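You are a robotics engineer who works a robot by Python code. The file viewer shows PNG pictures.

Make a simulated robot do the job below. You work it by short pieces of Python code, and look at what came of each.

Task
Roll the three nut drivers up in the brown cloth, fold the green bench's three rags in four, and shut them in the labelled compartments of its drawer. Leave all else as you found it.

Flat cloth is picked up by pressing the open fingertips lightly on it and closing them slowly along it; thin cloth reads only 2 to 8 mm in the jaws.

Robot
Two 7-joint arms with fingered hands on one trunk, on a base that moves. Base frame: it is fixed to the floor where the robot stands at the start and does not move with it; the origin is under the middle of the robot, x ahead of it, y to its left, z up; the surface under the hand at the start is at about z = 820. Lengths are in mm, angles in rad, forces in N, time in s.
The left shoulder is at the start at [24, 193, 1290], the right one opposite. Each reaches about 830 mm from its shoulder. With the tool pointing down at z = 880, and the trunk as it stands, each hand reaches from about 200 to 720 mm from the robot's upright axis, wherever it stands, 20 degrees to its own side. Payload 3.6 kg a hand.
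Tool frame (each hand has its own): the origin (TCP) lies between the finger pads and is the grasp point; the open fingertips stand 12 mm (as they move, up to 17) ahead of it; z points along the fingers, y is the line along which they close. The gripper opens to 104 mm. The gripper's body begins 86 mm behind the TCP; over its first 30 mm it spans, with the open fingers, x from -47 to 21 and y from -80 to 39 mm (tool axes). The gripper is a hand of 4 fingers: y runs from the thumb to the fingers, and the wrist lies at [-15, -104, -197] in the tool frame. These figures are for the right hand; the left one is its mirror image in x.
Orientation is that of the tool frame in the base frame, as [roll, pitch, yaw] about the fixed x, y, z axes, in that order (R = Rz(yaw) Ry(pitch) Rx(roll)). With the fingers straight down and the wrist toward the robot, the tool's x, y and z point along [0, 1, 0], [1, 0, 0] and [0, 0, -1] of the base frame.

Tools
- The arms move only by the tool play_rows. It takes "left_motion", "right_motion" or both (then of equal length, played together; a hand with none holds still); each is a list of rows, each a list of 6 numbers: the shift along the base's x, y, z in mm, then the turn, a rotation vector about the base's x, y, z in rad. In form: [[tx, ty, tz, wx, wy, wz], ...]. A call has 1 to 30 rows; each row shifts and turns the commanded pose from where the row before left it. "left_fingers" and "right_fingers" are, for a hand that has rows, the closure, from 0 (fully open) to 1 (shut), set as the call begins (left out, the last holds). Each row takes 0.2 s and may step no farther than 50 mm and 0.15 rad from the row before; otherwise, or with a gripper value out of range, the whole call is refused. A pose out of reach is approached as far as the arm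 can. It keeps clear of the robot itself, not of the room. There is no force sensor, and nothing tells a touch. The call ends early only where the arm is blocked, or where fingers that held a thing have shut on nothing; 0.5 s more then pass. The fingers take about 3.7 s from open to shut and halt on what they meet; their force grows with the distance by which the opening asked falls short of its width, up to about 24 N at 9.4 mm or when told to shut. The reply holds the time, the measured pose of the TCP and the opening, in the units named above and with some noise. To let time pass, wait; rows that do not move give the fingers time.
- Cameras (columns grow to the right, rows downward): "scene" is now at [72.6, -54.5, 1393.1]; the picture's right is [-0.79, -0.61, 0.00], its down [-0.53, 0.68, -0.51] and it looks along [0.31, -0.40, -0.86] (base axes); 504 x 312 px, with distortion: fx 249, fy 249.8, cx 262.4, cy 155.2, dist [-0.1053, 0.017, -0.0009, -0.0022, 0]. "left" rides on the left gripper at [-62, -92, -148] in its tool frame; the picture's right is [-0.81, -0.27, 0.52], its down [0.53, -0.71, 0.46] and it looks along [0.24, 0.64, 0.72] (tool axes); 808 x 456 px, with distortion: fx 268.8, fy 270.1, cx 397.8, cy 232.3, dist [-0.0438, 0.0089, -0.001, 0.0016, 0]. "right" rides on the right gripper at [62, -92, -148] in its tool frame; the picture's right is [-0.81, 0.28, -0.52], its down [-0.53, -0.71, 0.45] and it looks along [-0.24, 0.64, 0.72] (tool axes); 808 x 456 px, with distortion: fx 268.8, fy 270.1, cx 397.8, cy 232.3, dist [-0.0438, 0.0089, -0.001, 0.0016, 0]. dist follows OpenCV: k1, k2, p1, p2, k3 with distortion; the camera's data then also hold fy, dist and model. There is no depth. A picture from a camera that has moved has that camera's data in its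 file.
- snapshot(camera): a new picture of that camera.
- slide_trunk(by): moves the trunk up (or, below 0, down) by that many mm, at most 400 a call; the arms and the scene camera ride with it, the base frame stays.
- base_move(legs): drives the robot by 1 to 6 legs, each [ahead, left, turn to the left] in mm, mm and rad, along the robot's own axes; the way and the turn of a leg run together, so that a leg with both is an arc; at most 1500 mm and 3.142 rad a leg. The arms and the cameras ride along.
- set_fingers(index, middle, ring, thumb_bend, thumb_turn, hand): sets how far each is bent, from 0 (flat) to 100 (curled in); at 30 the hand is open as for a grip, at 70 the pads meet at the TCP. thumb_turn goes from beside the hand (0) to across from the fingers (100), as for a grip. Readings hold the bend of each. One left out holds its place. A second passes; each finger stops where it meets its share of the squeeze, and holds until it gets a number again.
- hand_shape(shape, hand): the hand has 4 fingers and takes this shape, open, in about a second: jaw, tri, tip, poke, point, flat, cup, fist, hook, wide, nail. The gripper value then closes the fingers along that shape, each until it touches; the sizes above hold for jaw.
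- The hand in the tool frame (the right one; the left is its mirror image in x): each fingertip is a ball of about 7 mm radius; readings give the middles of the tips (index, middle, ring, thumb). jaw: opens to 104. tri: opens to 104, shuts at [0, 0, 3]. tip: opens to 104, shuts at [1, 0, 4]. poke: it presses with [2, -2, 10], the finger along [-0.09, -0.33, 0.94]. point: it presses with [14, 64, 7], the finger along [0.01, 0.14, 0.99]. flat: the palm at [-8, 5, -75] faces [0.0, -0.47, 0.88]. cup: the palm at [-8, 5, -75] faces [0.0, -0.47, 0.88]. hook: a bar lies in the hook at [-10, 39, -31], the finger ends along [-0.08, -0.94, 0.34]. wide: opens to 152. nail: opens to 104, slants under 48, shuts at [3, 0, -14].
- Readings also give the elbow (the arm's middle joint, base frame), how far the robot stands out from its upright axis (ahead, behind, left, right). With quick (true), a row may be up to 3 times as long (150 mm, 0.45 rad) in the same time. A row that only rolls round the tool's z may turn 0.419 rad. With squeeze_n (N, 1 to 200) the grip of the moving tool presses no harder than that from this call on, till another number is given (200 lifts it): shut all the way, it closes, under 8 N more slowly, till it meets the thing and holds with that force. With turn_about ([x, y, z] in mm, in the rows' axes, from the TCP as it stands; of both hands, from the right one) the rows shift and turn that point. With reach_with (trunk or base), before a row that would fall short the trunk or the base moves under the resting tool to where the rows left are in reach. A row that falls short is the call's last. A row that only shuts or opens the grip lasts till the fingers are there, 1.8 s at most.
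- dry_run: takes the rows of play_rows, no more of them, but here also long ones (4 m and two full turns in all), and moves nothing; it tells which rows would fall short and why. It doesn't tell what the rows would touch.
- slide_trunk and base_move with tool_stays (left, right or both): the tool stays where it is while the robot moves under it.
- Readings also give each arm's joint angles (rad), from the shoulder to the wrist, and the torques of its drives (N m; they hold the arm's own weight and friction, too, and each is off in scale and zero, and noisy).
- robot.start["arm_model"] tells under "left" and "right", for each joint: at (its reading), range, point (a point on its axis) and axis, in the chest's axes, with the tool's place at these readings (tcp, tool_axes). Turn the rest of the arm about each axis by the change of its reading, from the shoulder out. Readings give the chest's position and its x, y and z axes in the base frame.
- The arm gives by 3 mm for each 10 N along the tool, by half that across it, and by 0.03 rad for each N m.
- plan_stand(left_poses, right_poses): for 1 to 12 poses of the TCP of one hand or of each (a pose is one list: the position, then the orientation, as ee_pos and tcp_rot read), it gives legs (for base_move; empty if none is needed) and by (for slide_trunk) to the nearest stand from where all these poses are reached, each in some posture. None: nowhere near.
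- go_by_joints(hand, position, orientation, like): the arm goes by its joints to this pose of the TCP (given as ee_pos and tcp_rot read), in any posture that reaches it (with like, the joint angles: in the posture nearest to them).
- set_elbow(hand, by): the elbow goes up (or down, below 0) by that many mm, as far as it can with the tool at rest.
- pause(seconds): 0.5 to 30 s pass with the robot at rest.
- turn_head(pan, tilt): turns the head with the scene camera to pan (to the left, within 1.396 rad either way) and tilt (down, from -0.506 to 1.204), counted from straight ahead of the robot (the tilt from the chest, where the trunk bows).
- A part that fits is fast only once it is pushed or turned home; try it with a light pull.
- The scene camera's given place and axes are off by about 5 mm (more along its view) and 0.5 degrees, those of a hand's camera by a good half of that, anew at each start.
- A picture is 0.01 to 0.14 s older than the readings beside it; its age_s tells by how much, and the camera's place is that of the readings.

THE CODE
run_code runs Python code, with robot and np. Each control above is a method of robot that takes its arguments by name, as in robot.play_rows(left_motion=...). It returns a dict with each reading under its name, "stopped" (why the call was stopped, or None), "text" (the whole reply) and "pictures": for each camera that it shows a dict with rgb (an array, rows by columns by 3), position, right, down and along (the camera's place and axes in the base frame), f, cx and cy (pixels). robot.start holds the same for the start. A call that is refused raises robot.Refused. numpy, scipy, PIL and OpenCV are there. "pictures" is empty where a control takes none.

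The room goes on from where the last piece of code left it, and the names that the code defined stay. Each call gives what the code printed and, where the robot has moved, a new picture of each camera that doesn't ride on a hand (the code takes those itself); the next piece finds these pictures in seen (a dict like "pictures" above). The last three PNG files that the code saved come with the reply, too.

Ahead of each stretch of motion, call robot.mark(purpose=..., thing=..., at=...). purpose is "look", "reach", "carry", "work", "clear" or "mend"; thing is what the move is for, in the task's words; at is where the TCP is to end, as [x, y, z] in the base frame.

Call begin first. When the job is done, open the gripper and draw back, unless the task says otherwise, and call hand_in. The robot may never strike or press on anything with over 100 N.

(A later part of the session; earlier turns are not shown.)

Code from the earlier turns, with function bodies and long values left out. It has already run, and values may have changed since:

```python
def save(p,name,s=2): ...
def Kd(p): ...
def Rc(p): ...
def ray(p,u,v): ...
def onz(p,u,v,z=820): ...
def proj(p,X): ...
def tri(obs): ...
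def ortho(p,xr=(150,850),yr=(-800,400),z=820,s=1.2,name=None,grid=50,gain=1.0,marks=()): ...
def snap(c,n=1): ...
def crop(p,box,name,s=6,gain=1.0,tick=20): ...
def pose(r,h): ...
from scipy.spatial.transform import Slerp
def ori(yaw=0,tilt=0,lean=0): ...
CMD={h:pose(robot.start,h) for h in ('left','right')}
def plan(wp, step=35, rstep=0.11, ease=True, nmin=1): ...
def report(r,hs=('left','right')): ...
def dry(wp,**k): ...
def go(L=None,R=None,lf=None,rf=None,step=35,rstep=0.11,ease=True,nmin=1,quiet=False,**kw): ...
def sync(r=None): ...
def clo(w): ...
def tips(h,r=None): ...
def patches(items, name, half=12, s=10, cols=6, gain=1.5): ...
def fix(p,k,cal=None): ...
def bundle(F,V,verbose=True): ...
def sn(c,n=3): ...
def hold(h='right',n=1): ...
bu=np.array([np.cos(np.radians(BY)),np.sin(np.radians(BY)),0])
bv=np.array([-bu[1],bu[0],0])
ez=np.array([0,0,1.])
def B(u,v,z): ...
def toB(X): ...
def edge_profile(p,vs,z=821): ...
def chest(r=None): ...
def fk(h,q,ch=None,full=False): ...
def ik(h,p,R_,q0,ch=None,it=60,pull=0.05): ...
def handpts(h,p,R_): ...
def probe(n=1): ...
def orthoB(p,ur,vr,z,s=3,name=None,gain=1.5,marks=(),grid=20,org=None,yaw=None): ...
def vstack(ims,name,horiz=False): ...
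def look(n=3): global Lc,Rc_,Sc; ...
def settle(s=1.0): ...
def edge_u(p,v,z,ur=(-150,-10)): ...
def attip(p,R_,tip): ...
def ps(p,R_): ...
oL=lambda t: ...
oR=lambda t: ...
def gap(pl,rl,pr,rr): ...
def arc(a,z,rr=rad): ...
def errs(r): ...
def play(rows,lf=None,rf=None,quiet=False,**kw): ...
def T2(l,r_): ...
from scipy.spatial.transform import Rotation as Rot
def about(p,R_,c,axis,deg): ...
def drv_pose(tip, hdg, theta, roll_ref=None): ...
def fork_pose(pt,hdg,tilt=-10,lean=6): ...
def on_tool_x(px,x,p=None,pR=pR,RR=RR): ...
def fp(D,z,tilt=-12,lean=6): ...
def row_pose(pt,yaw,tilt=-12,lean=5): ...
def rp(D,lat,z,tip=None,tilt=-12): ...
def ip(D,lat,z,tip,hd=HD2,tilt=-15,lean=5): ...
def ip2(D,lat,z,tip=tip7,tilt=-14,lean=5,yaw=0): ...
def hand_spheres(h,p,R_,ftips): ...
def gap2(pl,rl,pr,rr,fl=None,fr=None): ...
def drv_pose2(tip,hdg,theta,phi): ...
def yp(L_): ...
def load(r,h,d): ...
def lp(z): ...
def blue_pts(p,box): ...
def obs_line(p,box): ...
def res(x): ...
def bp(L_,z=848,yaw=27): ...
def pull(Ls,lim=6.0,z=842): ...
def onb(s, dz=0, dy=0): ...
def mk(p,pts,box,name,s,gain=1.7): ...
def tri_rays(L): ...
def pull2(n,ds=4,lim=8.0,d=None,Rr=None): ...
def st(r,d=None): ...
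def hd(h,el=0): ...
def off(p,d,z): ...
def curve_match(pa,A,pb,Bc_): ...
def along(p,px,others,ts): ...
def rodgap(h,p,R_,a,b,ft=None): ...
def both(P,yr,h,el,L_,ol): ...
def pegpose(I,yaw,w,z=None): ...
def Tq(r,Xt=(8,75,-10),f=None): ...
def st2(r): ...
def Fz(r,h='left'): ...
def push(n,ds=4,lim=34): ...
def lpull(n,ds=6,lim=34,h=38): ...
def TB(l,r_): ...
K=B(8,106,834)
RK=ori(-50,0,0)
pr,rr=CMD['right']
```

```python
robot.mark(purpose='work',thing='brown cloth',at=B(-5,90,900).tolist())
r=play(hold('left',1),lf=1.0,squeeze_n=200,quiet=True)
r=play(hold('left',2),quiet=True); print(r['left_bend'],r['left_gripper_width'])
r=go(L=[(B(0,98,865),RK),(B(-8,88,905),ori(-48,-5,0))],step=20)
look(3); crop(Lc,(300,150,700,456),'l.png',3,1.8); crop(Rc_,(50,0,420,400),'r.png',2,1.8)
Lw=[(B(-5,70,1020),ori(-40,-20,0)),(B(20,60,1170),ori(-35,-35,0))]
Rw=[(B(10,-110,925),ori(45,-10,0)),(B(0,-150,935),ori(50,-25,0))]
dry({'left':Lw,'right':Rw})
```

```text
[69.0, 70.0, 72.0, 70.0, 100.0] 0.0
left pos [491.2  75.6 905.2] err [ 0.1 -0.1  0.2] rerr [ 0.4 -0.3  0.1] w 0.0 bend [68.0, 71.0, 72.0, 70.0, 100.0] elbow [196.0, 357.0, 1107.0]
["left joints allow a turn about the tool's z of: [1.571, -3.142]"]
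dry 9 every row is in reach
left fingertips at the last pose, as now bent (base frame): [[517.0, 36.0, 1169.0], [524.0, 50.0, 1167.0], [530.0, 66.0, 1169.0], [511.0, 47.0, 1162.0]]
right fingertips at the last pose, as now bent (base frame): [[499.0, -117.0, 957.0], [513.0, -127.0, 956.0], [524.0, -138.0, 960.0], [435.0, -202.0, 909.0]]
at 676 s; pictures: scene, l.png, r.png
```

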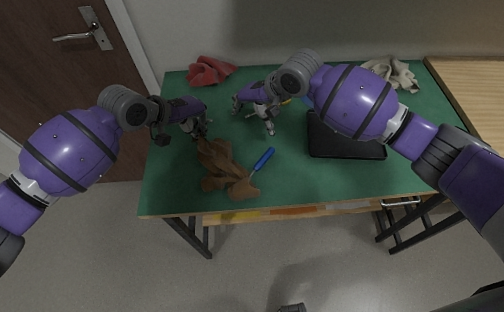

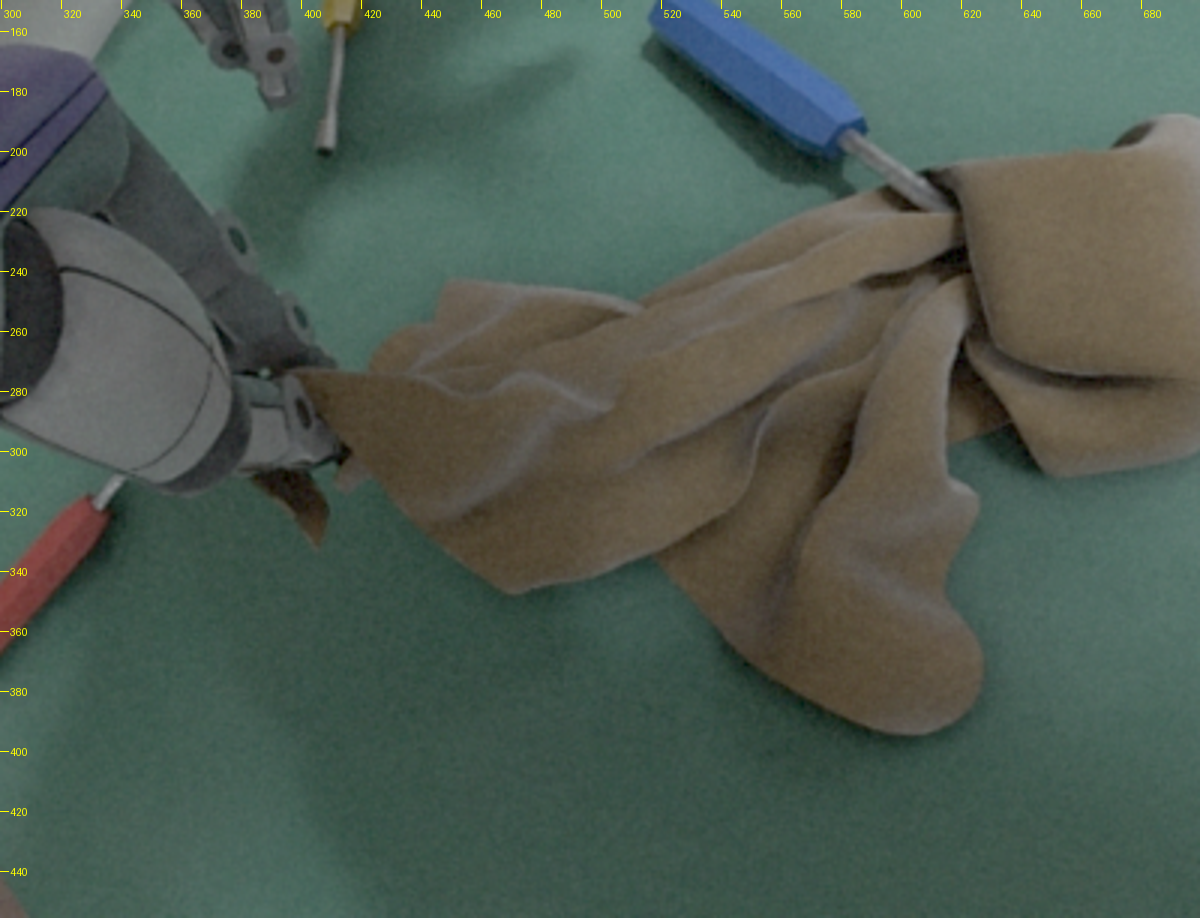

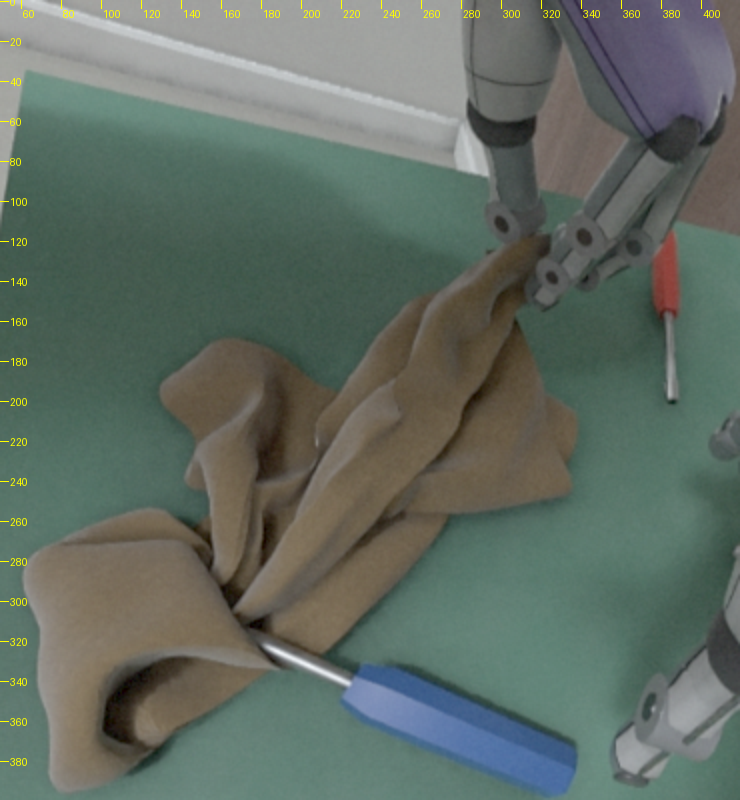

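```python
robot.mark(purpose='work',thing='brown cloth',at=B(20,60,1170).tolist())
r=go(L=Lw,R=Rw,step=25,rf=clo(60))
look(4); save(Lc,'l.png',2); save(Rc_,'r.png',2); save(Sc,'s.png',3)
```

```text
left pos [ 514.3   44.1 1170. ] err [-1.1 -0.3 -0. ] rerr [ 0.1 -0.   0.2] w 0.0 bend [68.0, 71.0, 72.0, 70.0, 100.0] elbow [206.0, 375.0, 1136.0]
right pos [ 469.3 -162.8  935.3] err [ 0.5 -1.4  0.3] rerr [-0.1 -0.1  0.1] w 60.8 bend [47.0, 47.0, 47.0, 46.0, 100.0] elbow [106.0, -428.0, 1111.0]
["left joints allow a turn about the tool's z of: [3.491, -1.745]", "right joints allow a turn about the tool's z of: [0.0, -2.793]"]
at 681 s; pictures: scene, l.png, r.png, s.png
```

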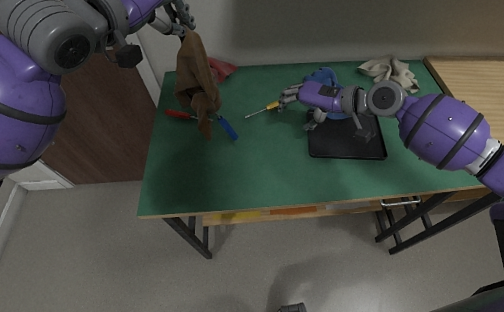

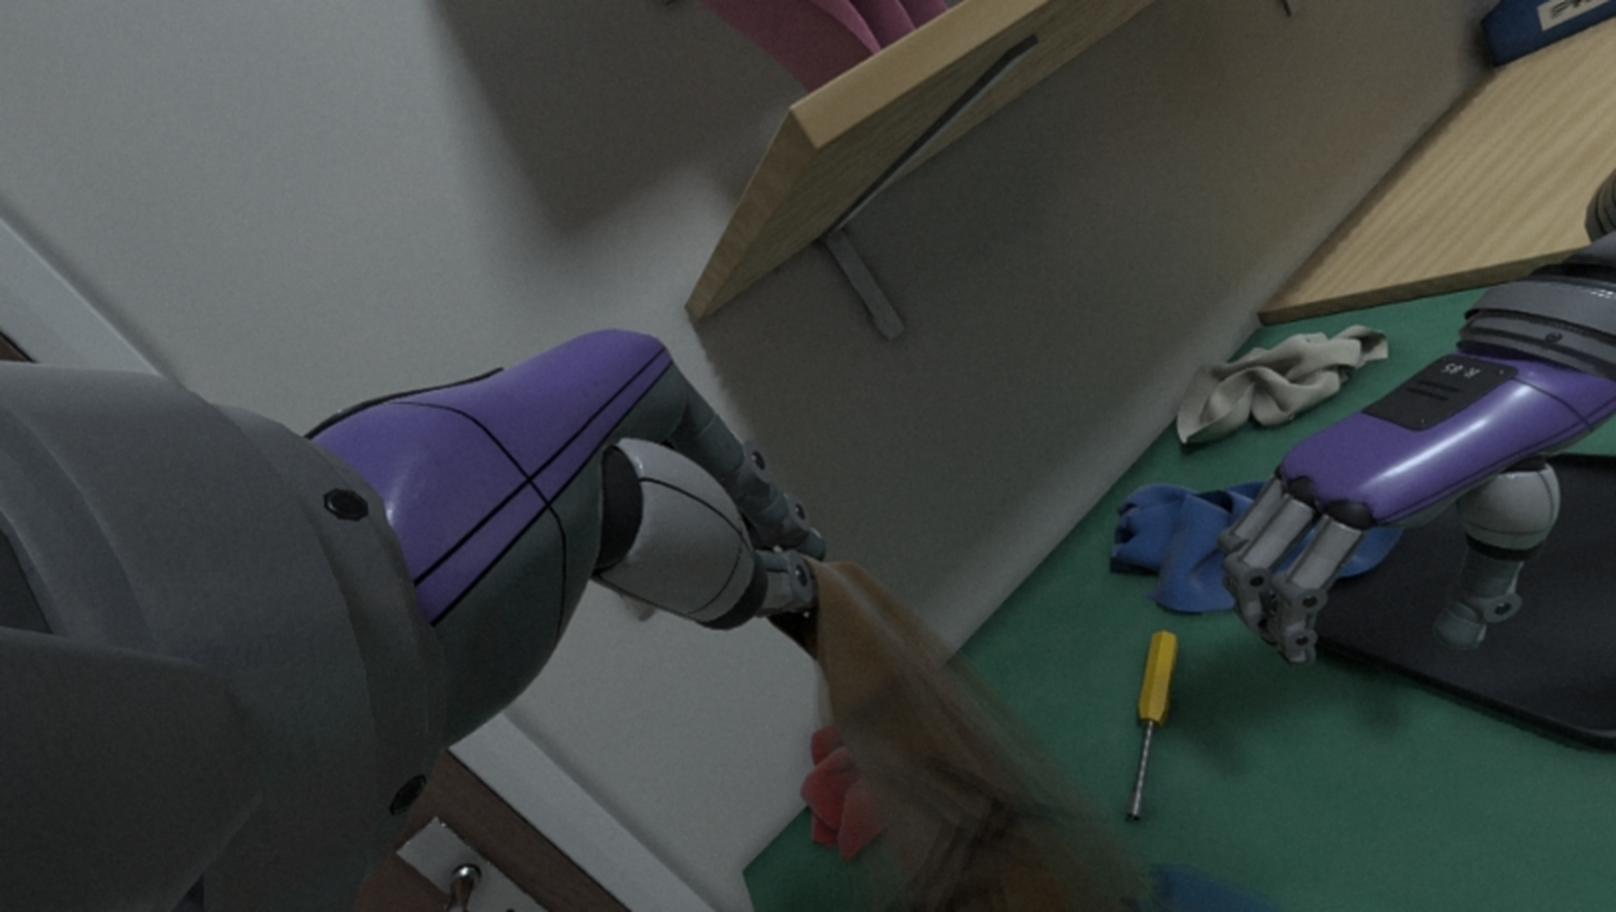

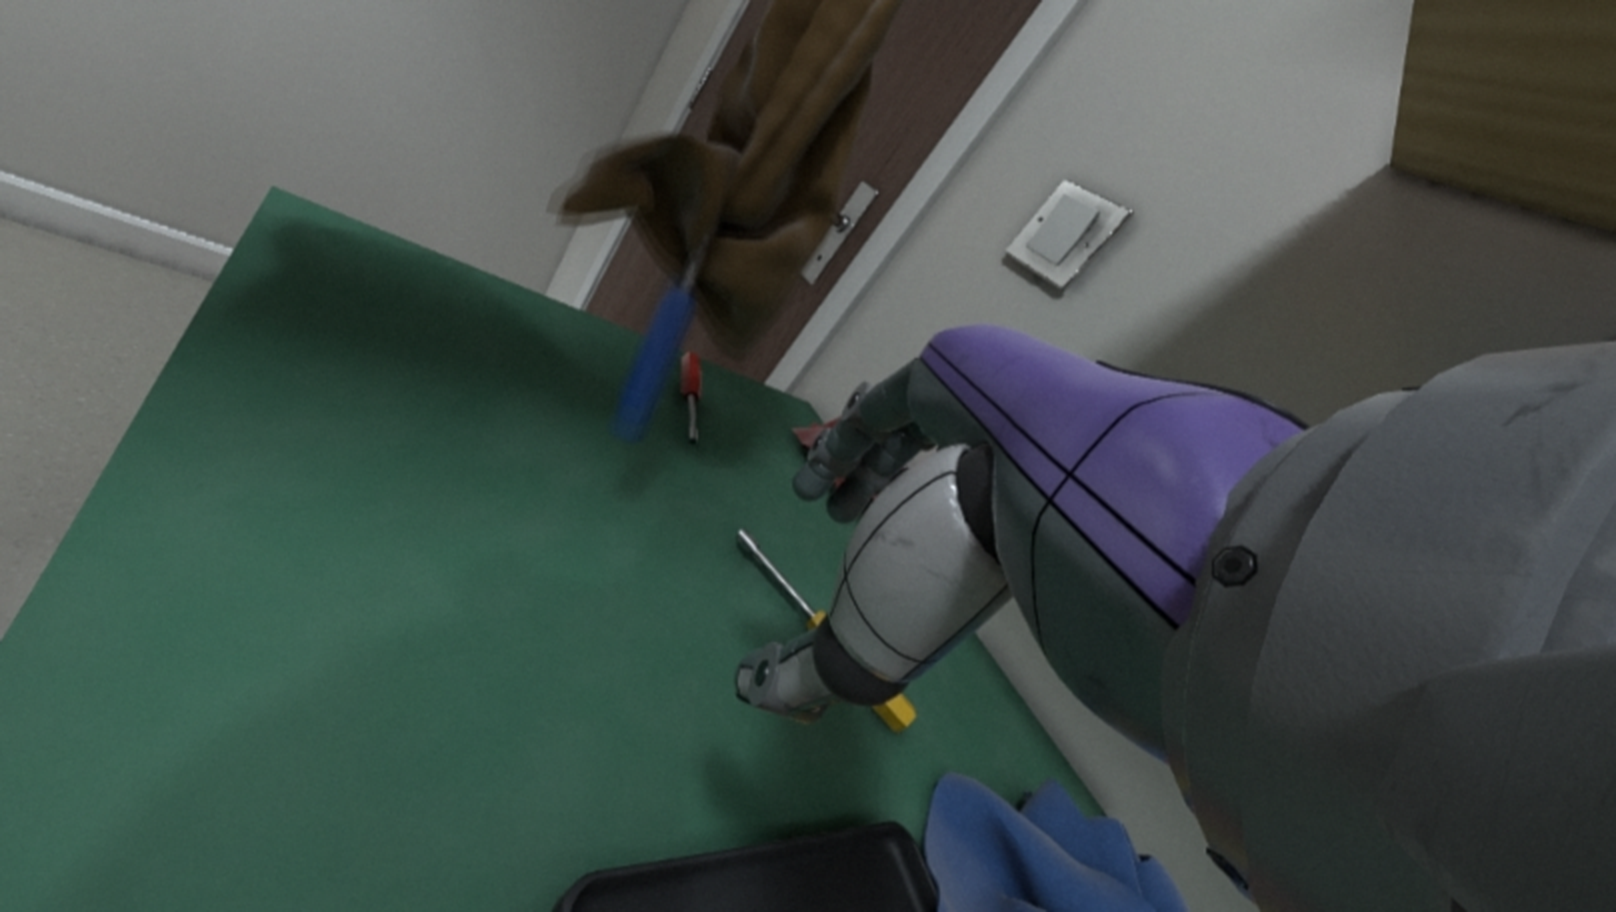

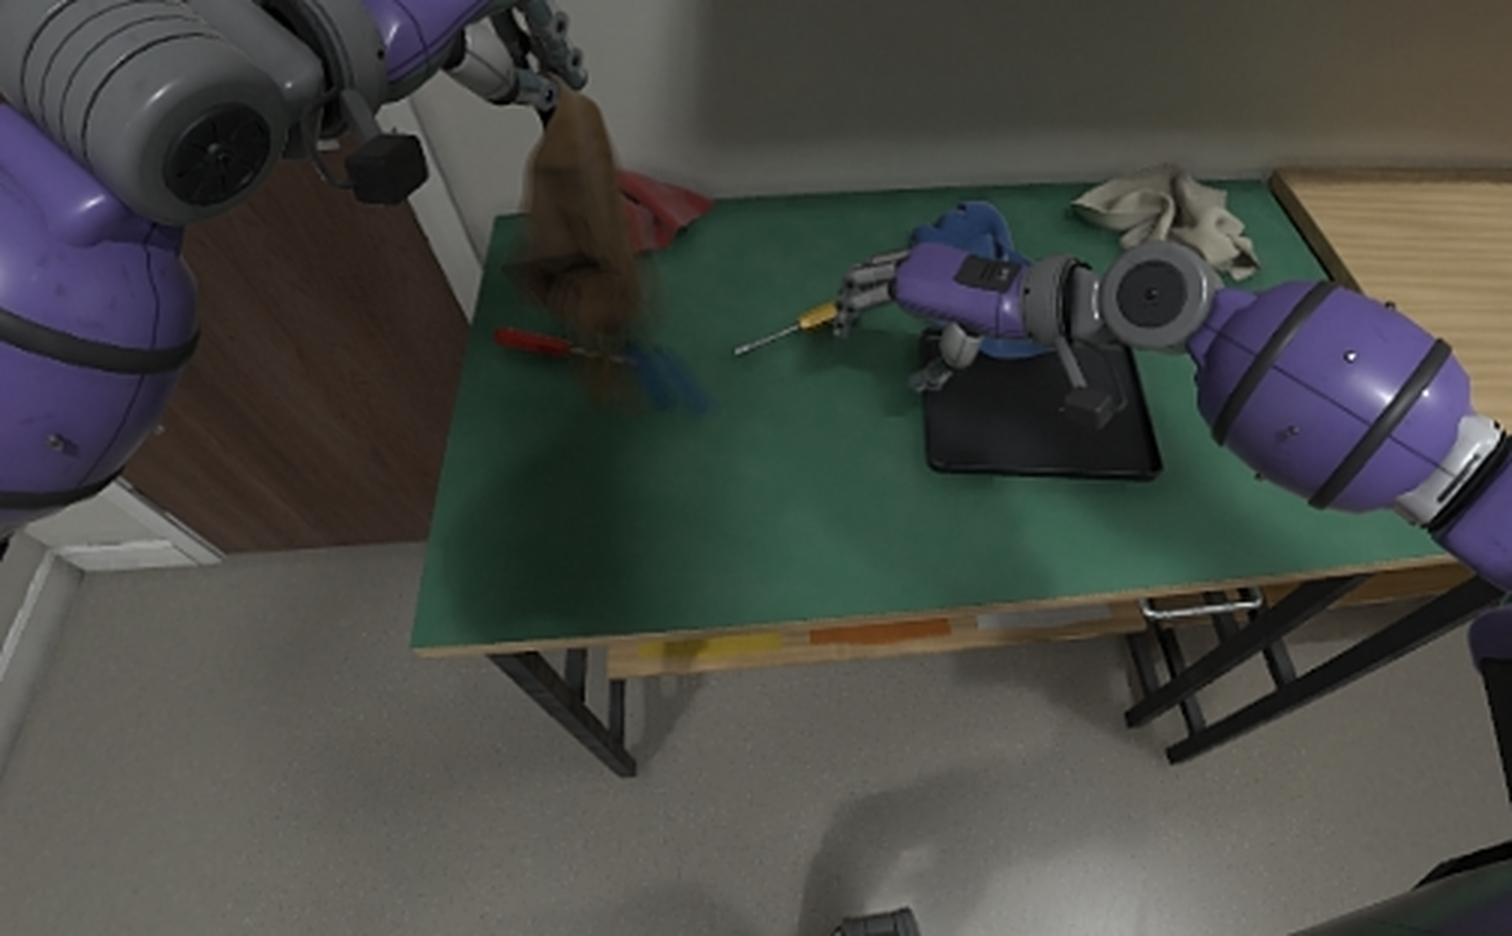

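```python
print('shelf back-left-bottom',TB((348,160),(695,82)))
X,_=T2((348,160),(695,82))
print('front-left-bottom',toB(onz(Lc,409,75,X[2])).round(), 'front edge far', toB(onz(Lc,520,3,X[2])).round(), 'bracket', toB(onz(Lc,517,20,X[2])).round())
robot.pause(seconds=3)
look(3); crop(Lc,(350,230,650,456),'l.png',3,1.8); crop(Rc_,(230,0,480,240),'r.png',4,1.8); crop(Sc,(140,0,280,160),'s.png',6,1.6)
```

```text
shelf back-left-bottom (array([ 362.,  -49., 1282.]), array([2., 2.]))
front-left-bottom [  47.  -55. 1282.] front edge far [  44. -191. 1282.] bracket [ 110. -261. 1282.]
at 690 s; pictures: scene, l.png, r.png, s.png
```

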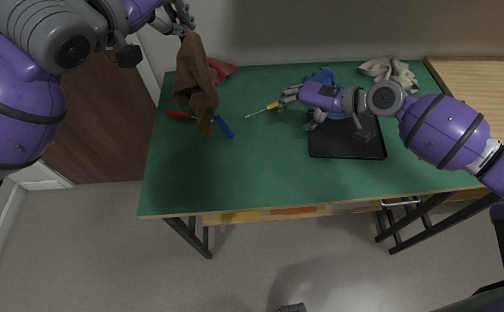

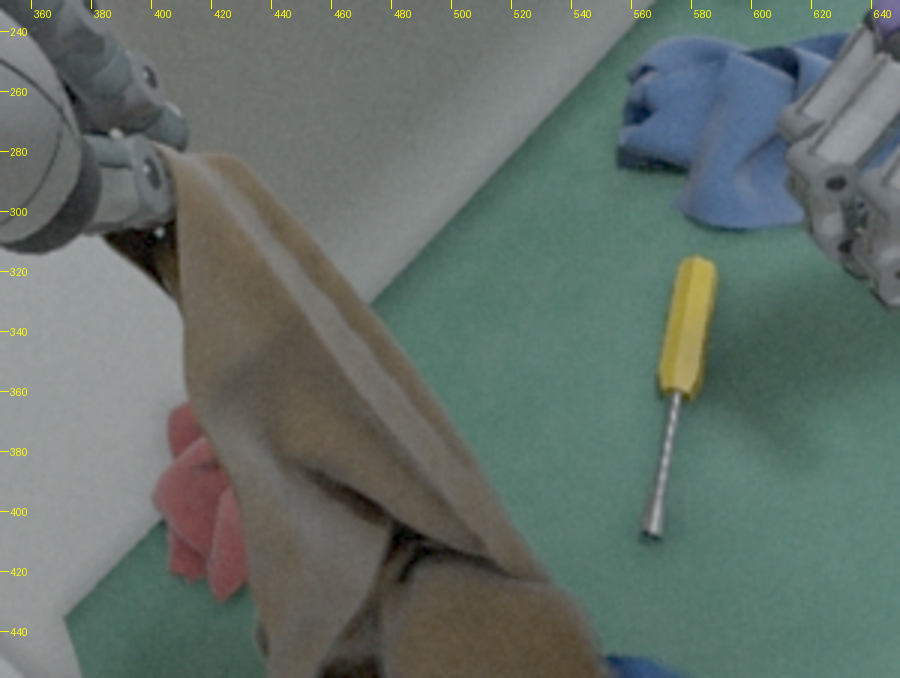

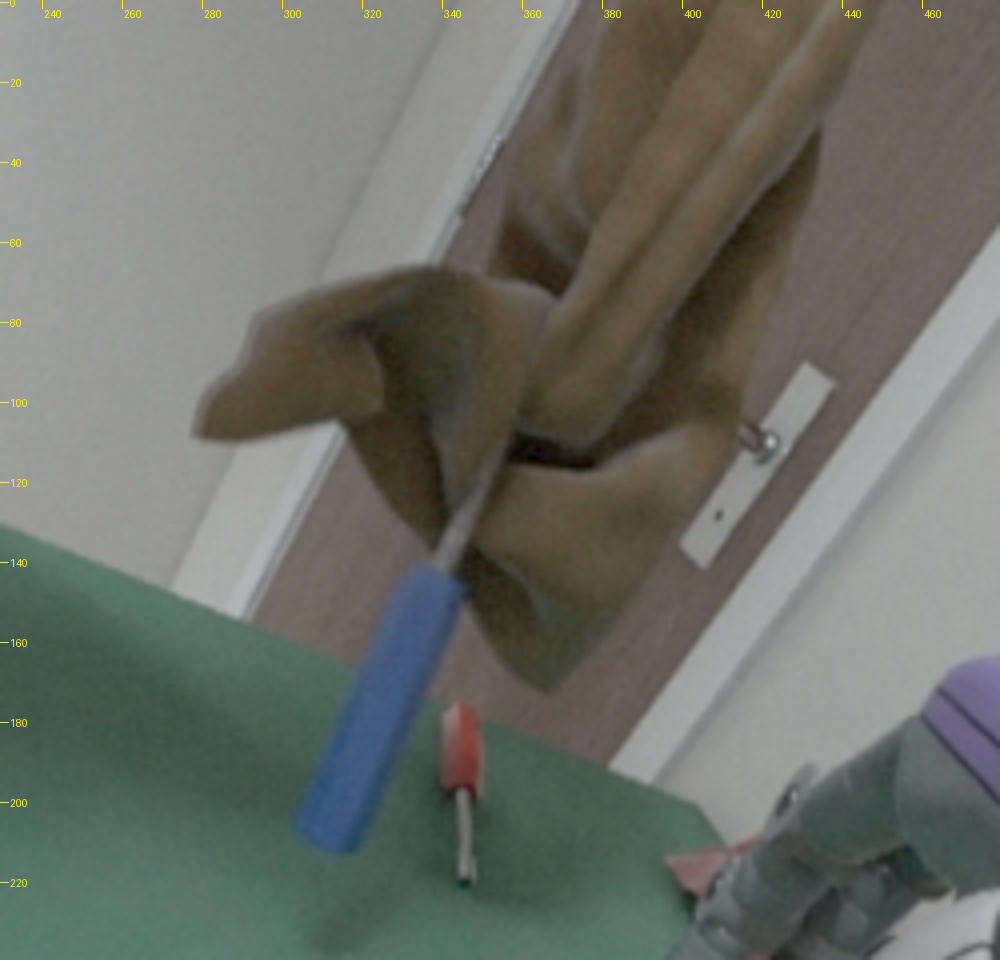

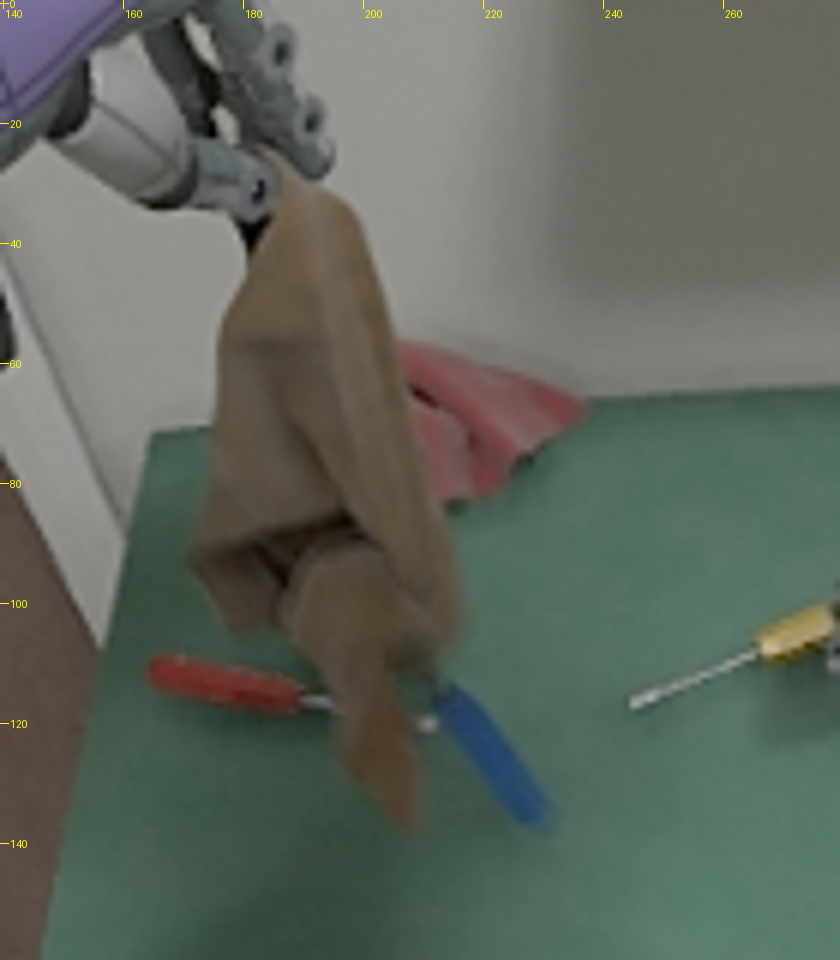

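```python
look(1)
crop(Rc_,(230,0,480,240),'r.png',4,1.8); crop(Sc,(140,0,280,160),'s.png',6,1.6); crop(Lc,(350,230,650,456),'l.png',3,1.8)
def TS(s,r_,p2=None):
    X,e=tri([(Sc,s[0],s[1]),(Rc_ if p2 is None else p2,r_[0],r_[1])]); return toB(X).round(),np.round(e,1)
print(TS((208,138),(278,108)),TS((180,105),(366,171)),TS((171,93),(366,171)),TS((229,136),(312,211)),TS((214,115),(341,142)))
```

```text
(array([-62.,  54., 947.]), array([2.4, 2.4])) (array([127., 158., 882.]), array([7.4, 7.4])) (array([164., 194., 878.]), array([7.6, 7.6])) (array([  7.,  17., 863.]), array([0.5, 0.5])) (array([  8.,  43., 947.]), array([1.2, 1.2]))
at 693 s; pictures: r.png, s.png, l.png
```

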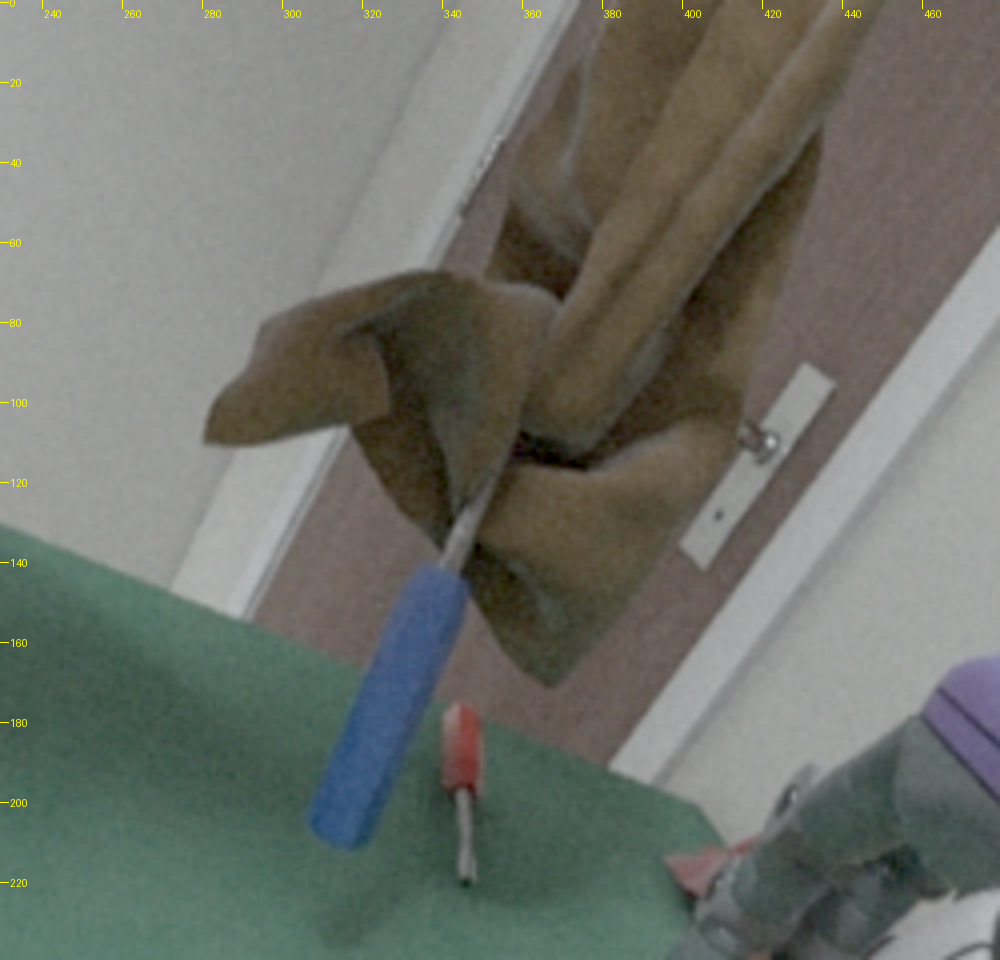

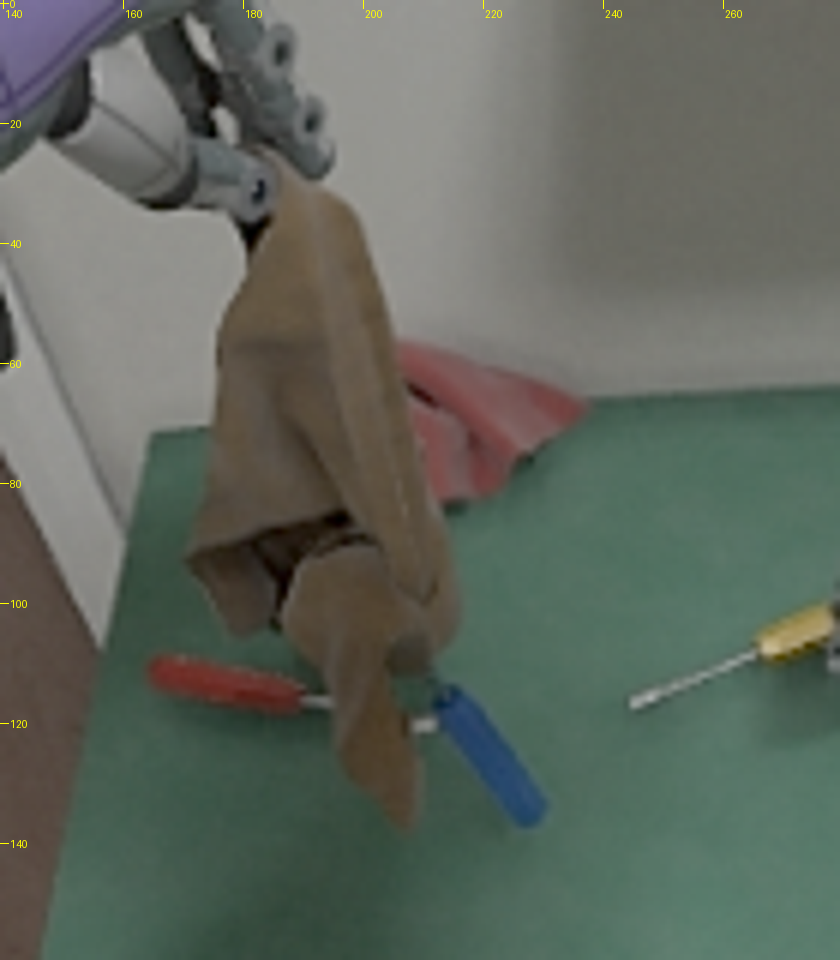

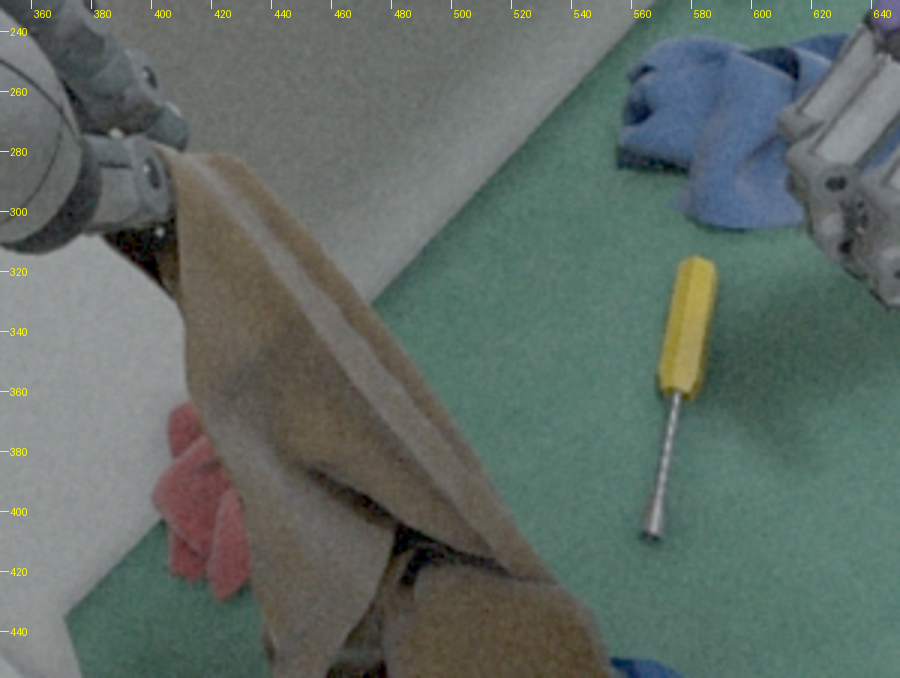

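```python
print(TS((202,124),(299,96)),TS((196,124),(296,81)),TS((207,137),(281,109)),TS((199,92),(340,68)))
G=B(-50,60,957); RG=ori(62,-35,0)
pl,rl=CMD['left']
print(gap2(pl,rl,G,RG))
ap=-RG.apply([0,0,1])
Rw=[(B(-60,-50,985),ori(58,-32,0)),(G+55*ap-8*bu,RG),(G,RG)]
dry({'right':Rw})
print([toB(G+RG.apply(t)).round() for t in ([6,42,4],[-28,42,0],[0,-42,2],[-40,60,-60])])
```

```text
(array([-43.,  65., 968.]), array([6.6, 6.6])) (array([-50.,  76., 977.]), array([6.1, 6.1])) (array([-59.,  57., 947.]), array([2.3, 2.3])) (array([ -12.,   64., 1021.]), array([16.9, 16.9]))
(np.float64(108.8), 33, 23)
dry 9 every row is in reach
right fingertips at the last pose, as now bent (base frame): [[456.0, 84.0, 975.0], [471.0, 76.0, 975.0], [485.0, 68.0, 978.0], [432.0, 26.0, 933.0]]
[array([-43.,  96., 978.]), array([-12.,  82., 981.]), array([-62.,  29., 931.]), array([  -7.,   60., 1041.])]
at 693 s; pictures: scene
```

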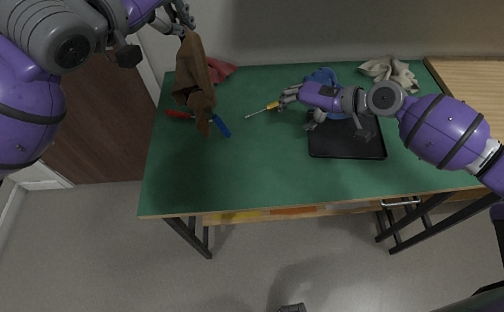

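```python
def axes(z,y):
    z=np.array(z,float); z/=np.linalg.norm(z); y=np.array(y,float); y-=z*(y@z); y/=np.linalg.norm(y)
    return Rot.from_matrix(np.c_[np.cross(y,z),y,z])
def Bv(u,v,z): return u*bu+v*bv+z*ez
G=B(-51,61,958); RG=axes(Bv(0.58,0.42,-0.7),Bv(-0.22,0.92,0.3))
print(gap2(pl,rl,G,RG))
ap=-RG.apply([0,0,1])
Rw=[(B(-75,-55,985),Slerp([0,1],Rot.concatenate([CMD['right'][1],RG]))(0.7)),(G+55*ap,RG),(G,RG)]
dry({'right':Rw})
print([toB(G+RG.apply(t)).round() for t in ([6,42,4],[-28,42,0],[0,-42,2],[-40,60,-60],[-15,-104,-197])])
```

```text
(np.float64(127.8), 32, 23)
dry 12 every row is in reach
right fingertips at the last pose, as now bent (base frame): [[438.0, 90.0, 964.0], [452.0, 88.0, 975.0], [462.0, 86.0, 987.0], [452.0, 19.0, 943.0]]
[array([-64., 101., 966.]), array([-40.,  99., 990.]), array([-39.,  24., 942.]), array([ -70.,   89., 1045.]), array([-127., -116., 1070.])]
at 693 s; pictures: scene
```

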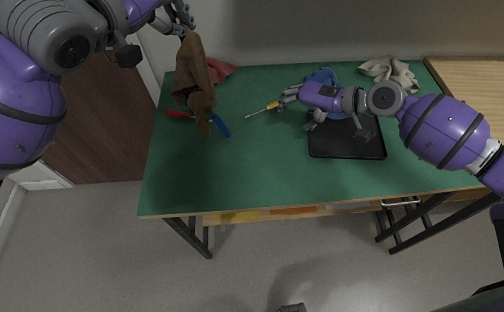

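```python
robot.mark(purpose='reach',thing='second corner of the brown cloth',at=G.tolist())
r=go(R=Rw[:2],rf=clo(70),step=35)
look(2); mk(Rc_,[G],(280,130,600,400),'r.png',3); mk(Sc,[G],(140,40,300,180),'s.png',6)
```

```text
right pos [410.1  35.5 996.4] err [-0.4 -0.1 -0. ] rerr [-0.1  0.2 -0.3] w 70.3 bend [43.0, 43.0, 43.0, 43.0, 99.0] elbow [143.0, -363.0, 1069.0]
["right joints allow a turn about the tool's z of: [0.873, -4.363]"]
at 696 s; pictures: scene, r.png, s.png
```

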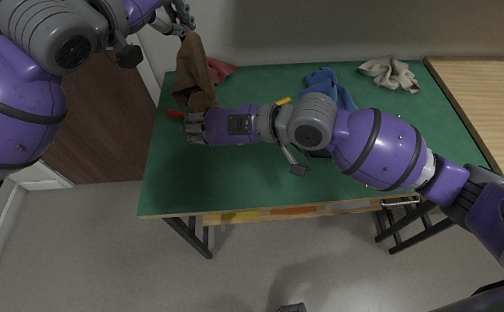

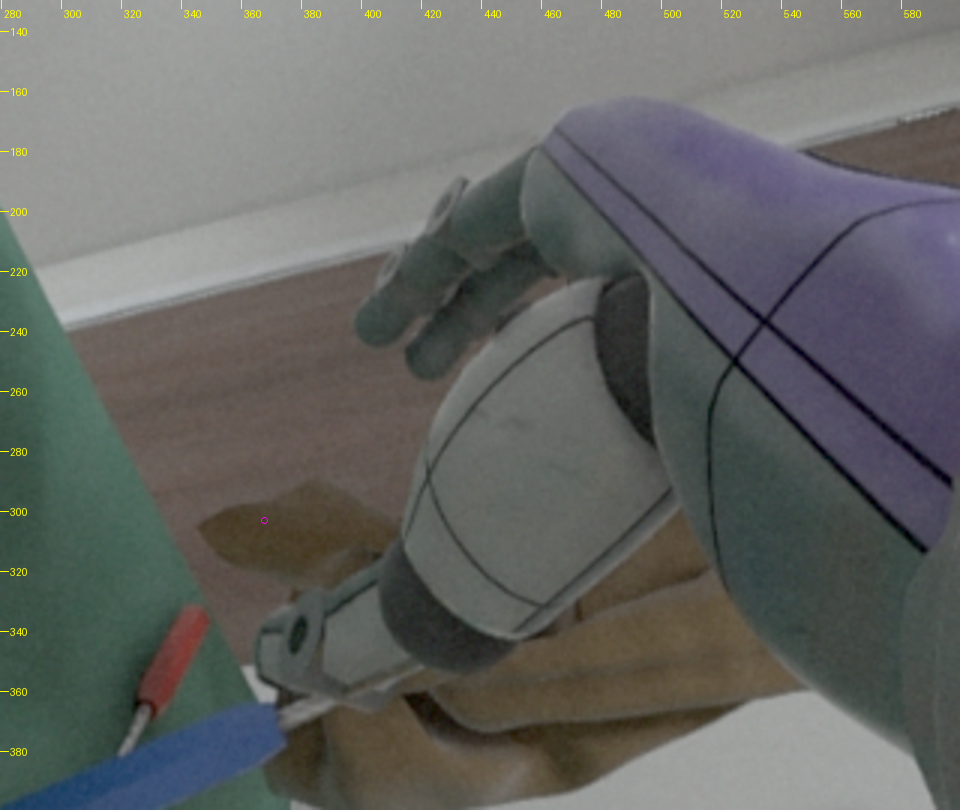

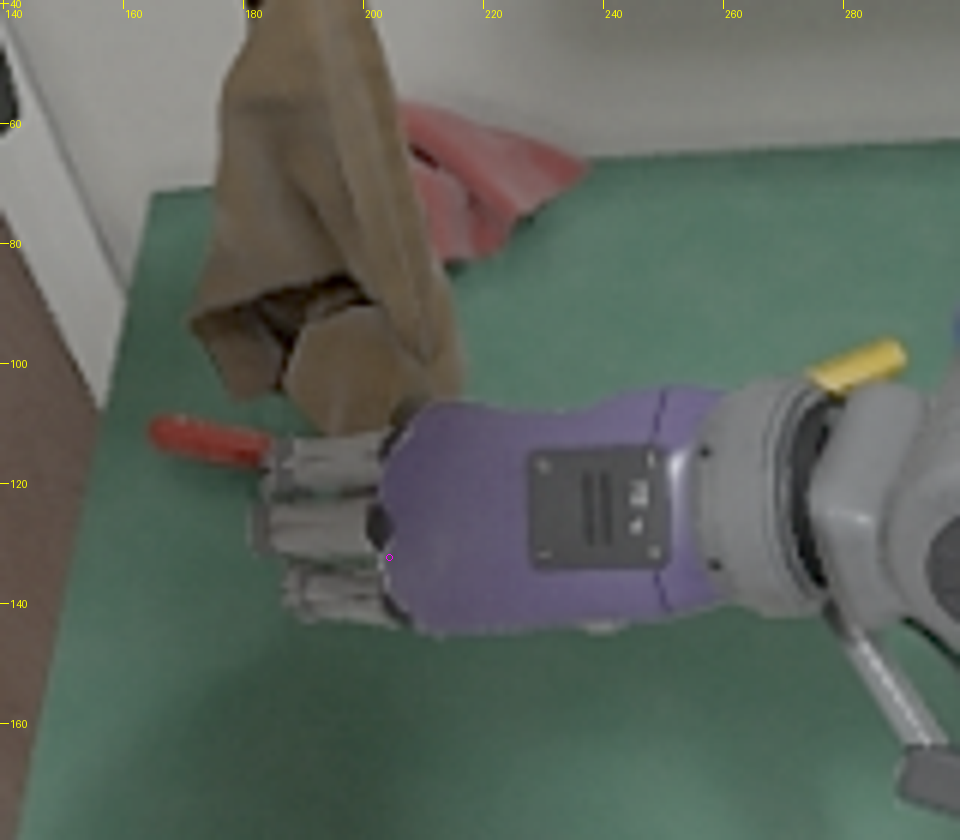

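```python
G2=G+RG.apply([-4,0,6])
r=go(R=[(G2,RG)],step=20,quiet=True)
r=play(hold('right',1),rf=1.0,squeeze_n=200,quiet=True); r=play(hold('right',3),quiet=True); print(r['right_bend'])
robot.mark(purpose='work',thing='brown cloth',at=B(-80,20,1000).tolist())
r=go(R=[(B(-75,35,985),RG)],step=15)
look(2); save(Rc_,'r.png',2); save(Sc,'s.png',3); crop(Lc,(350,230,808,456),'l.png',3,1.8)
```

```text
[69.0, 72.0, 72.0, 70.0, 100.0]
right pos [417.9  30.6 984.9] err [-0.1 -1.  -0.1] rerr [-0.   0.3 -0.4] w 0.0 bend [69.0, 72.0, 72.0, 70.0, 100.0] elbow [146.0, -366.0, 1073.0]
["right joints allow a turn about the tool's z of: [0.873, -4.363]"]
at 704 s; pictures: scene, r.png, s.png, l.png
```

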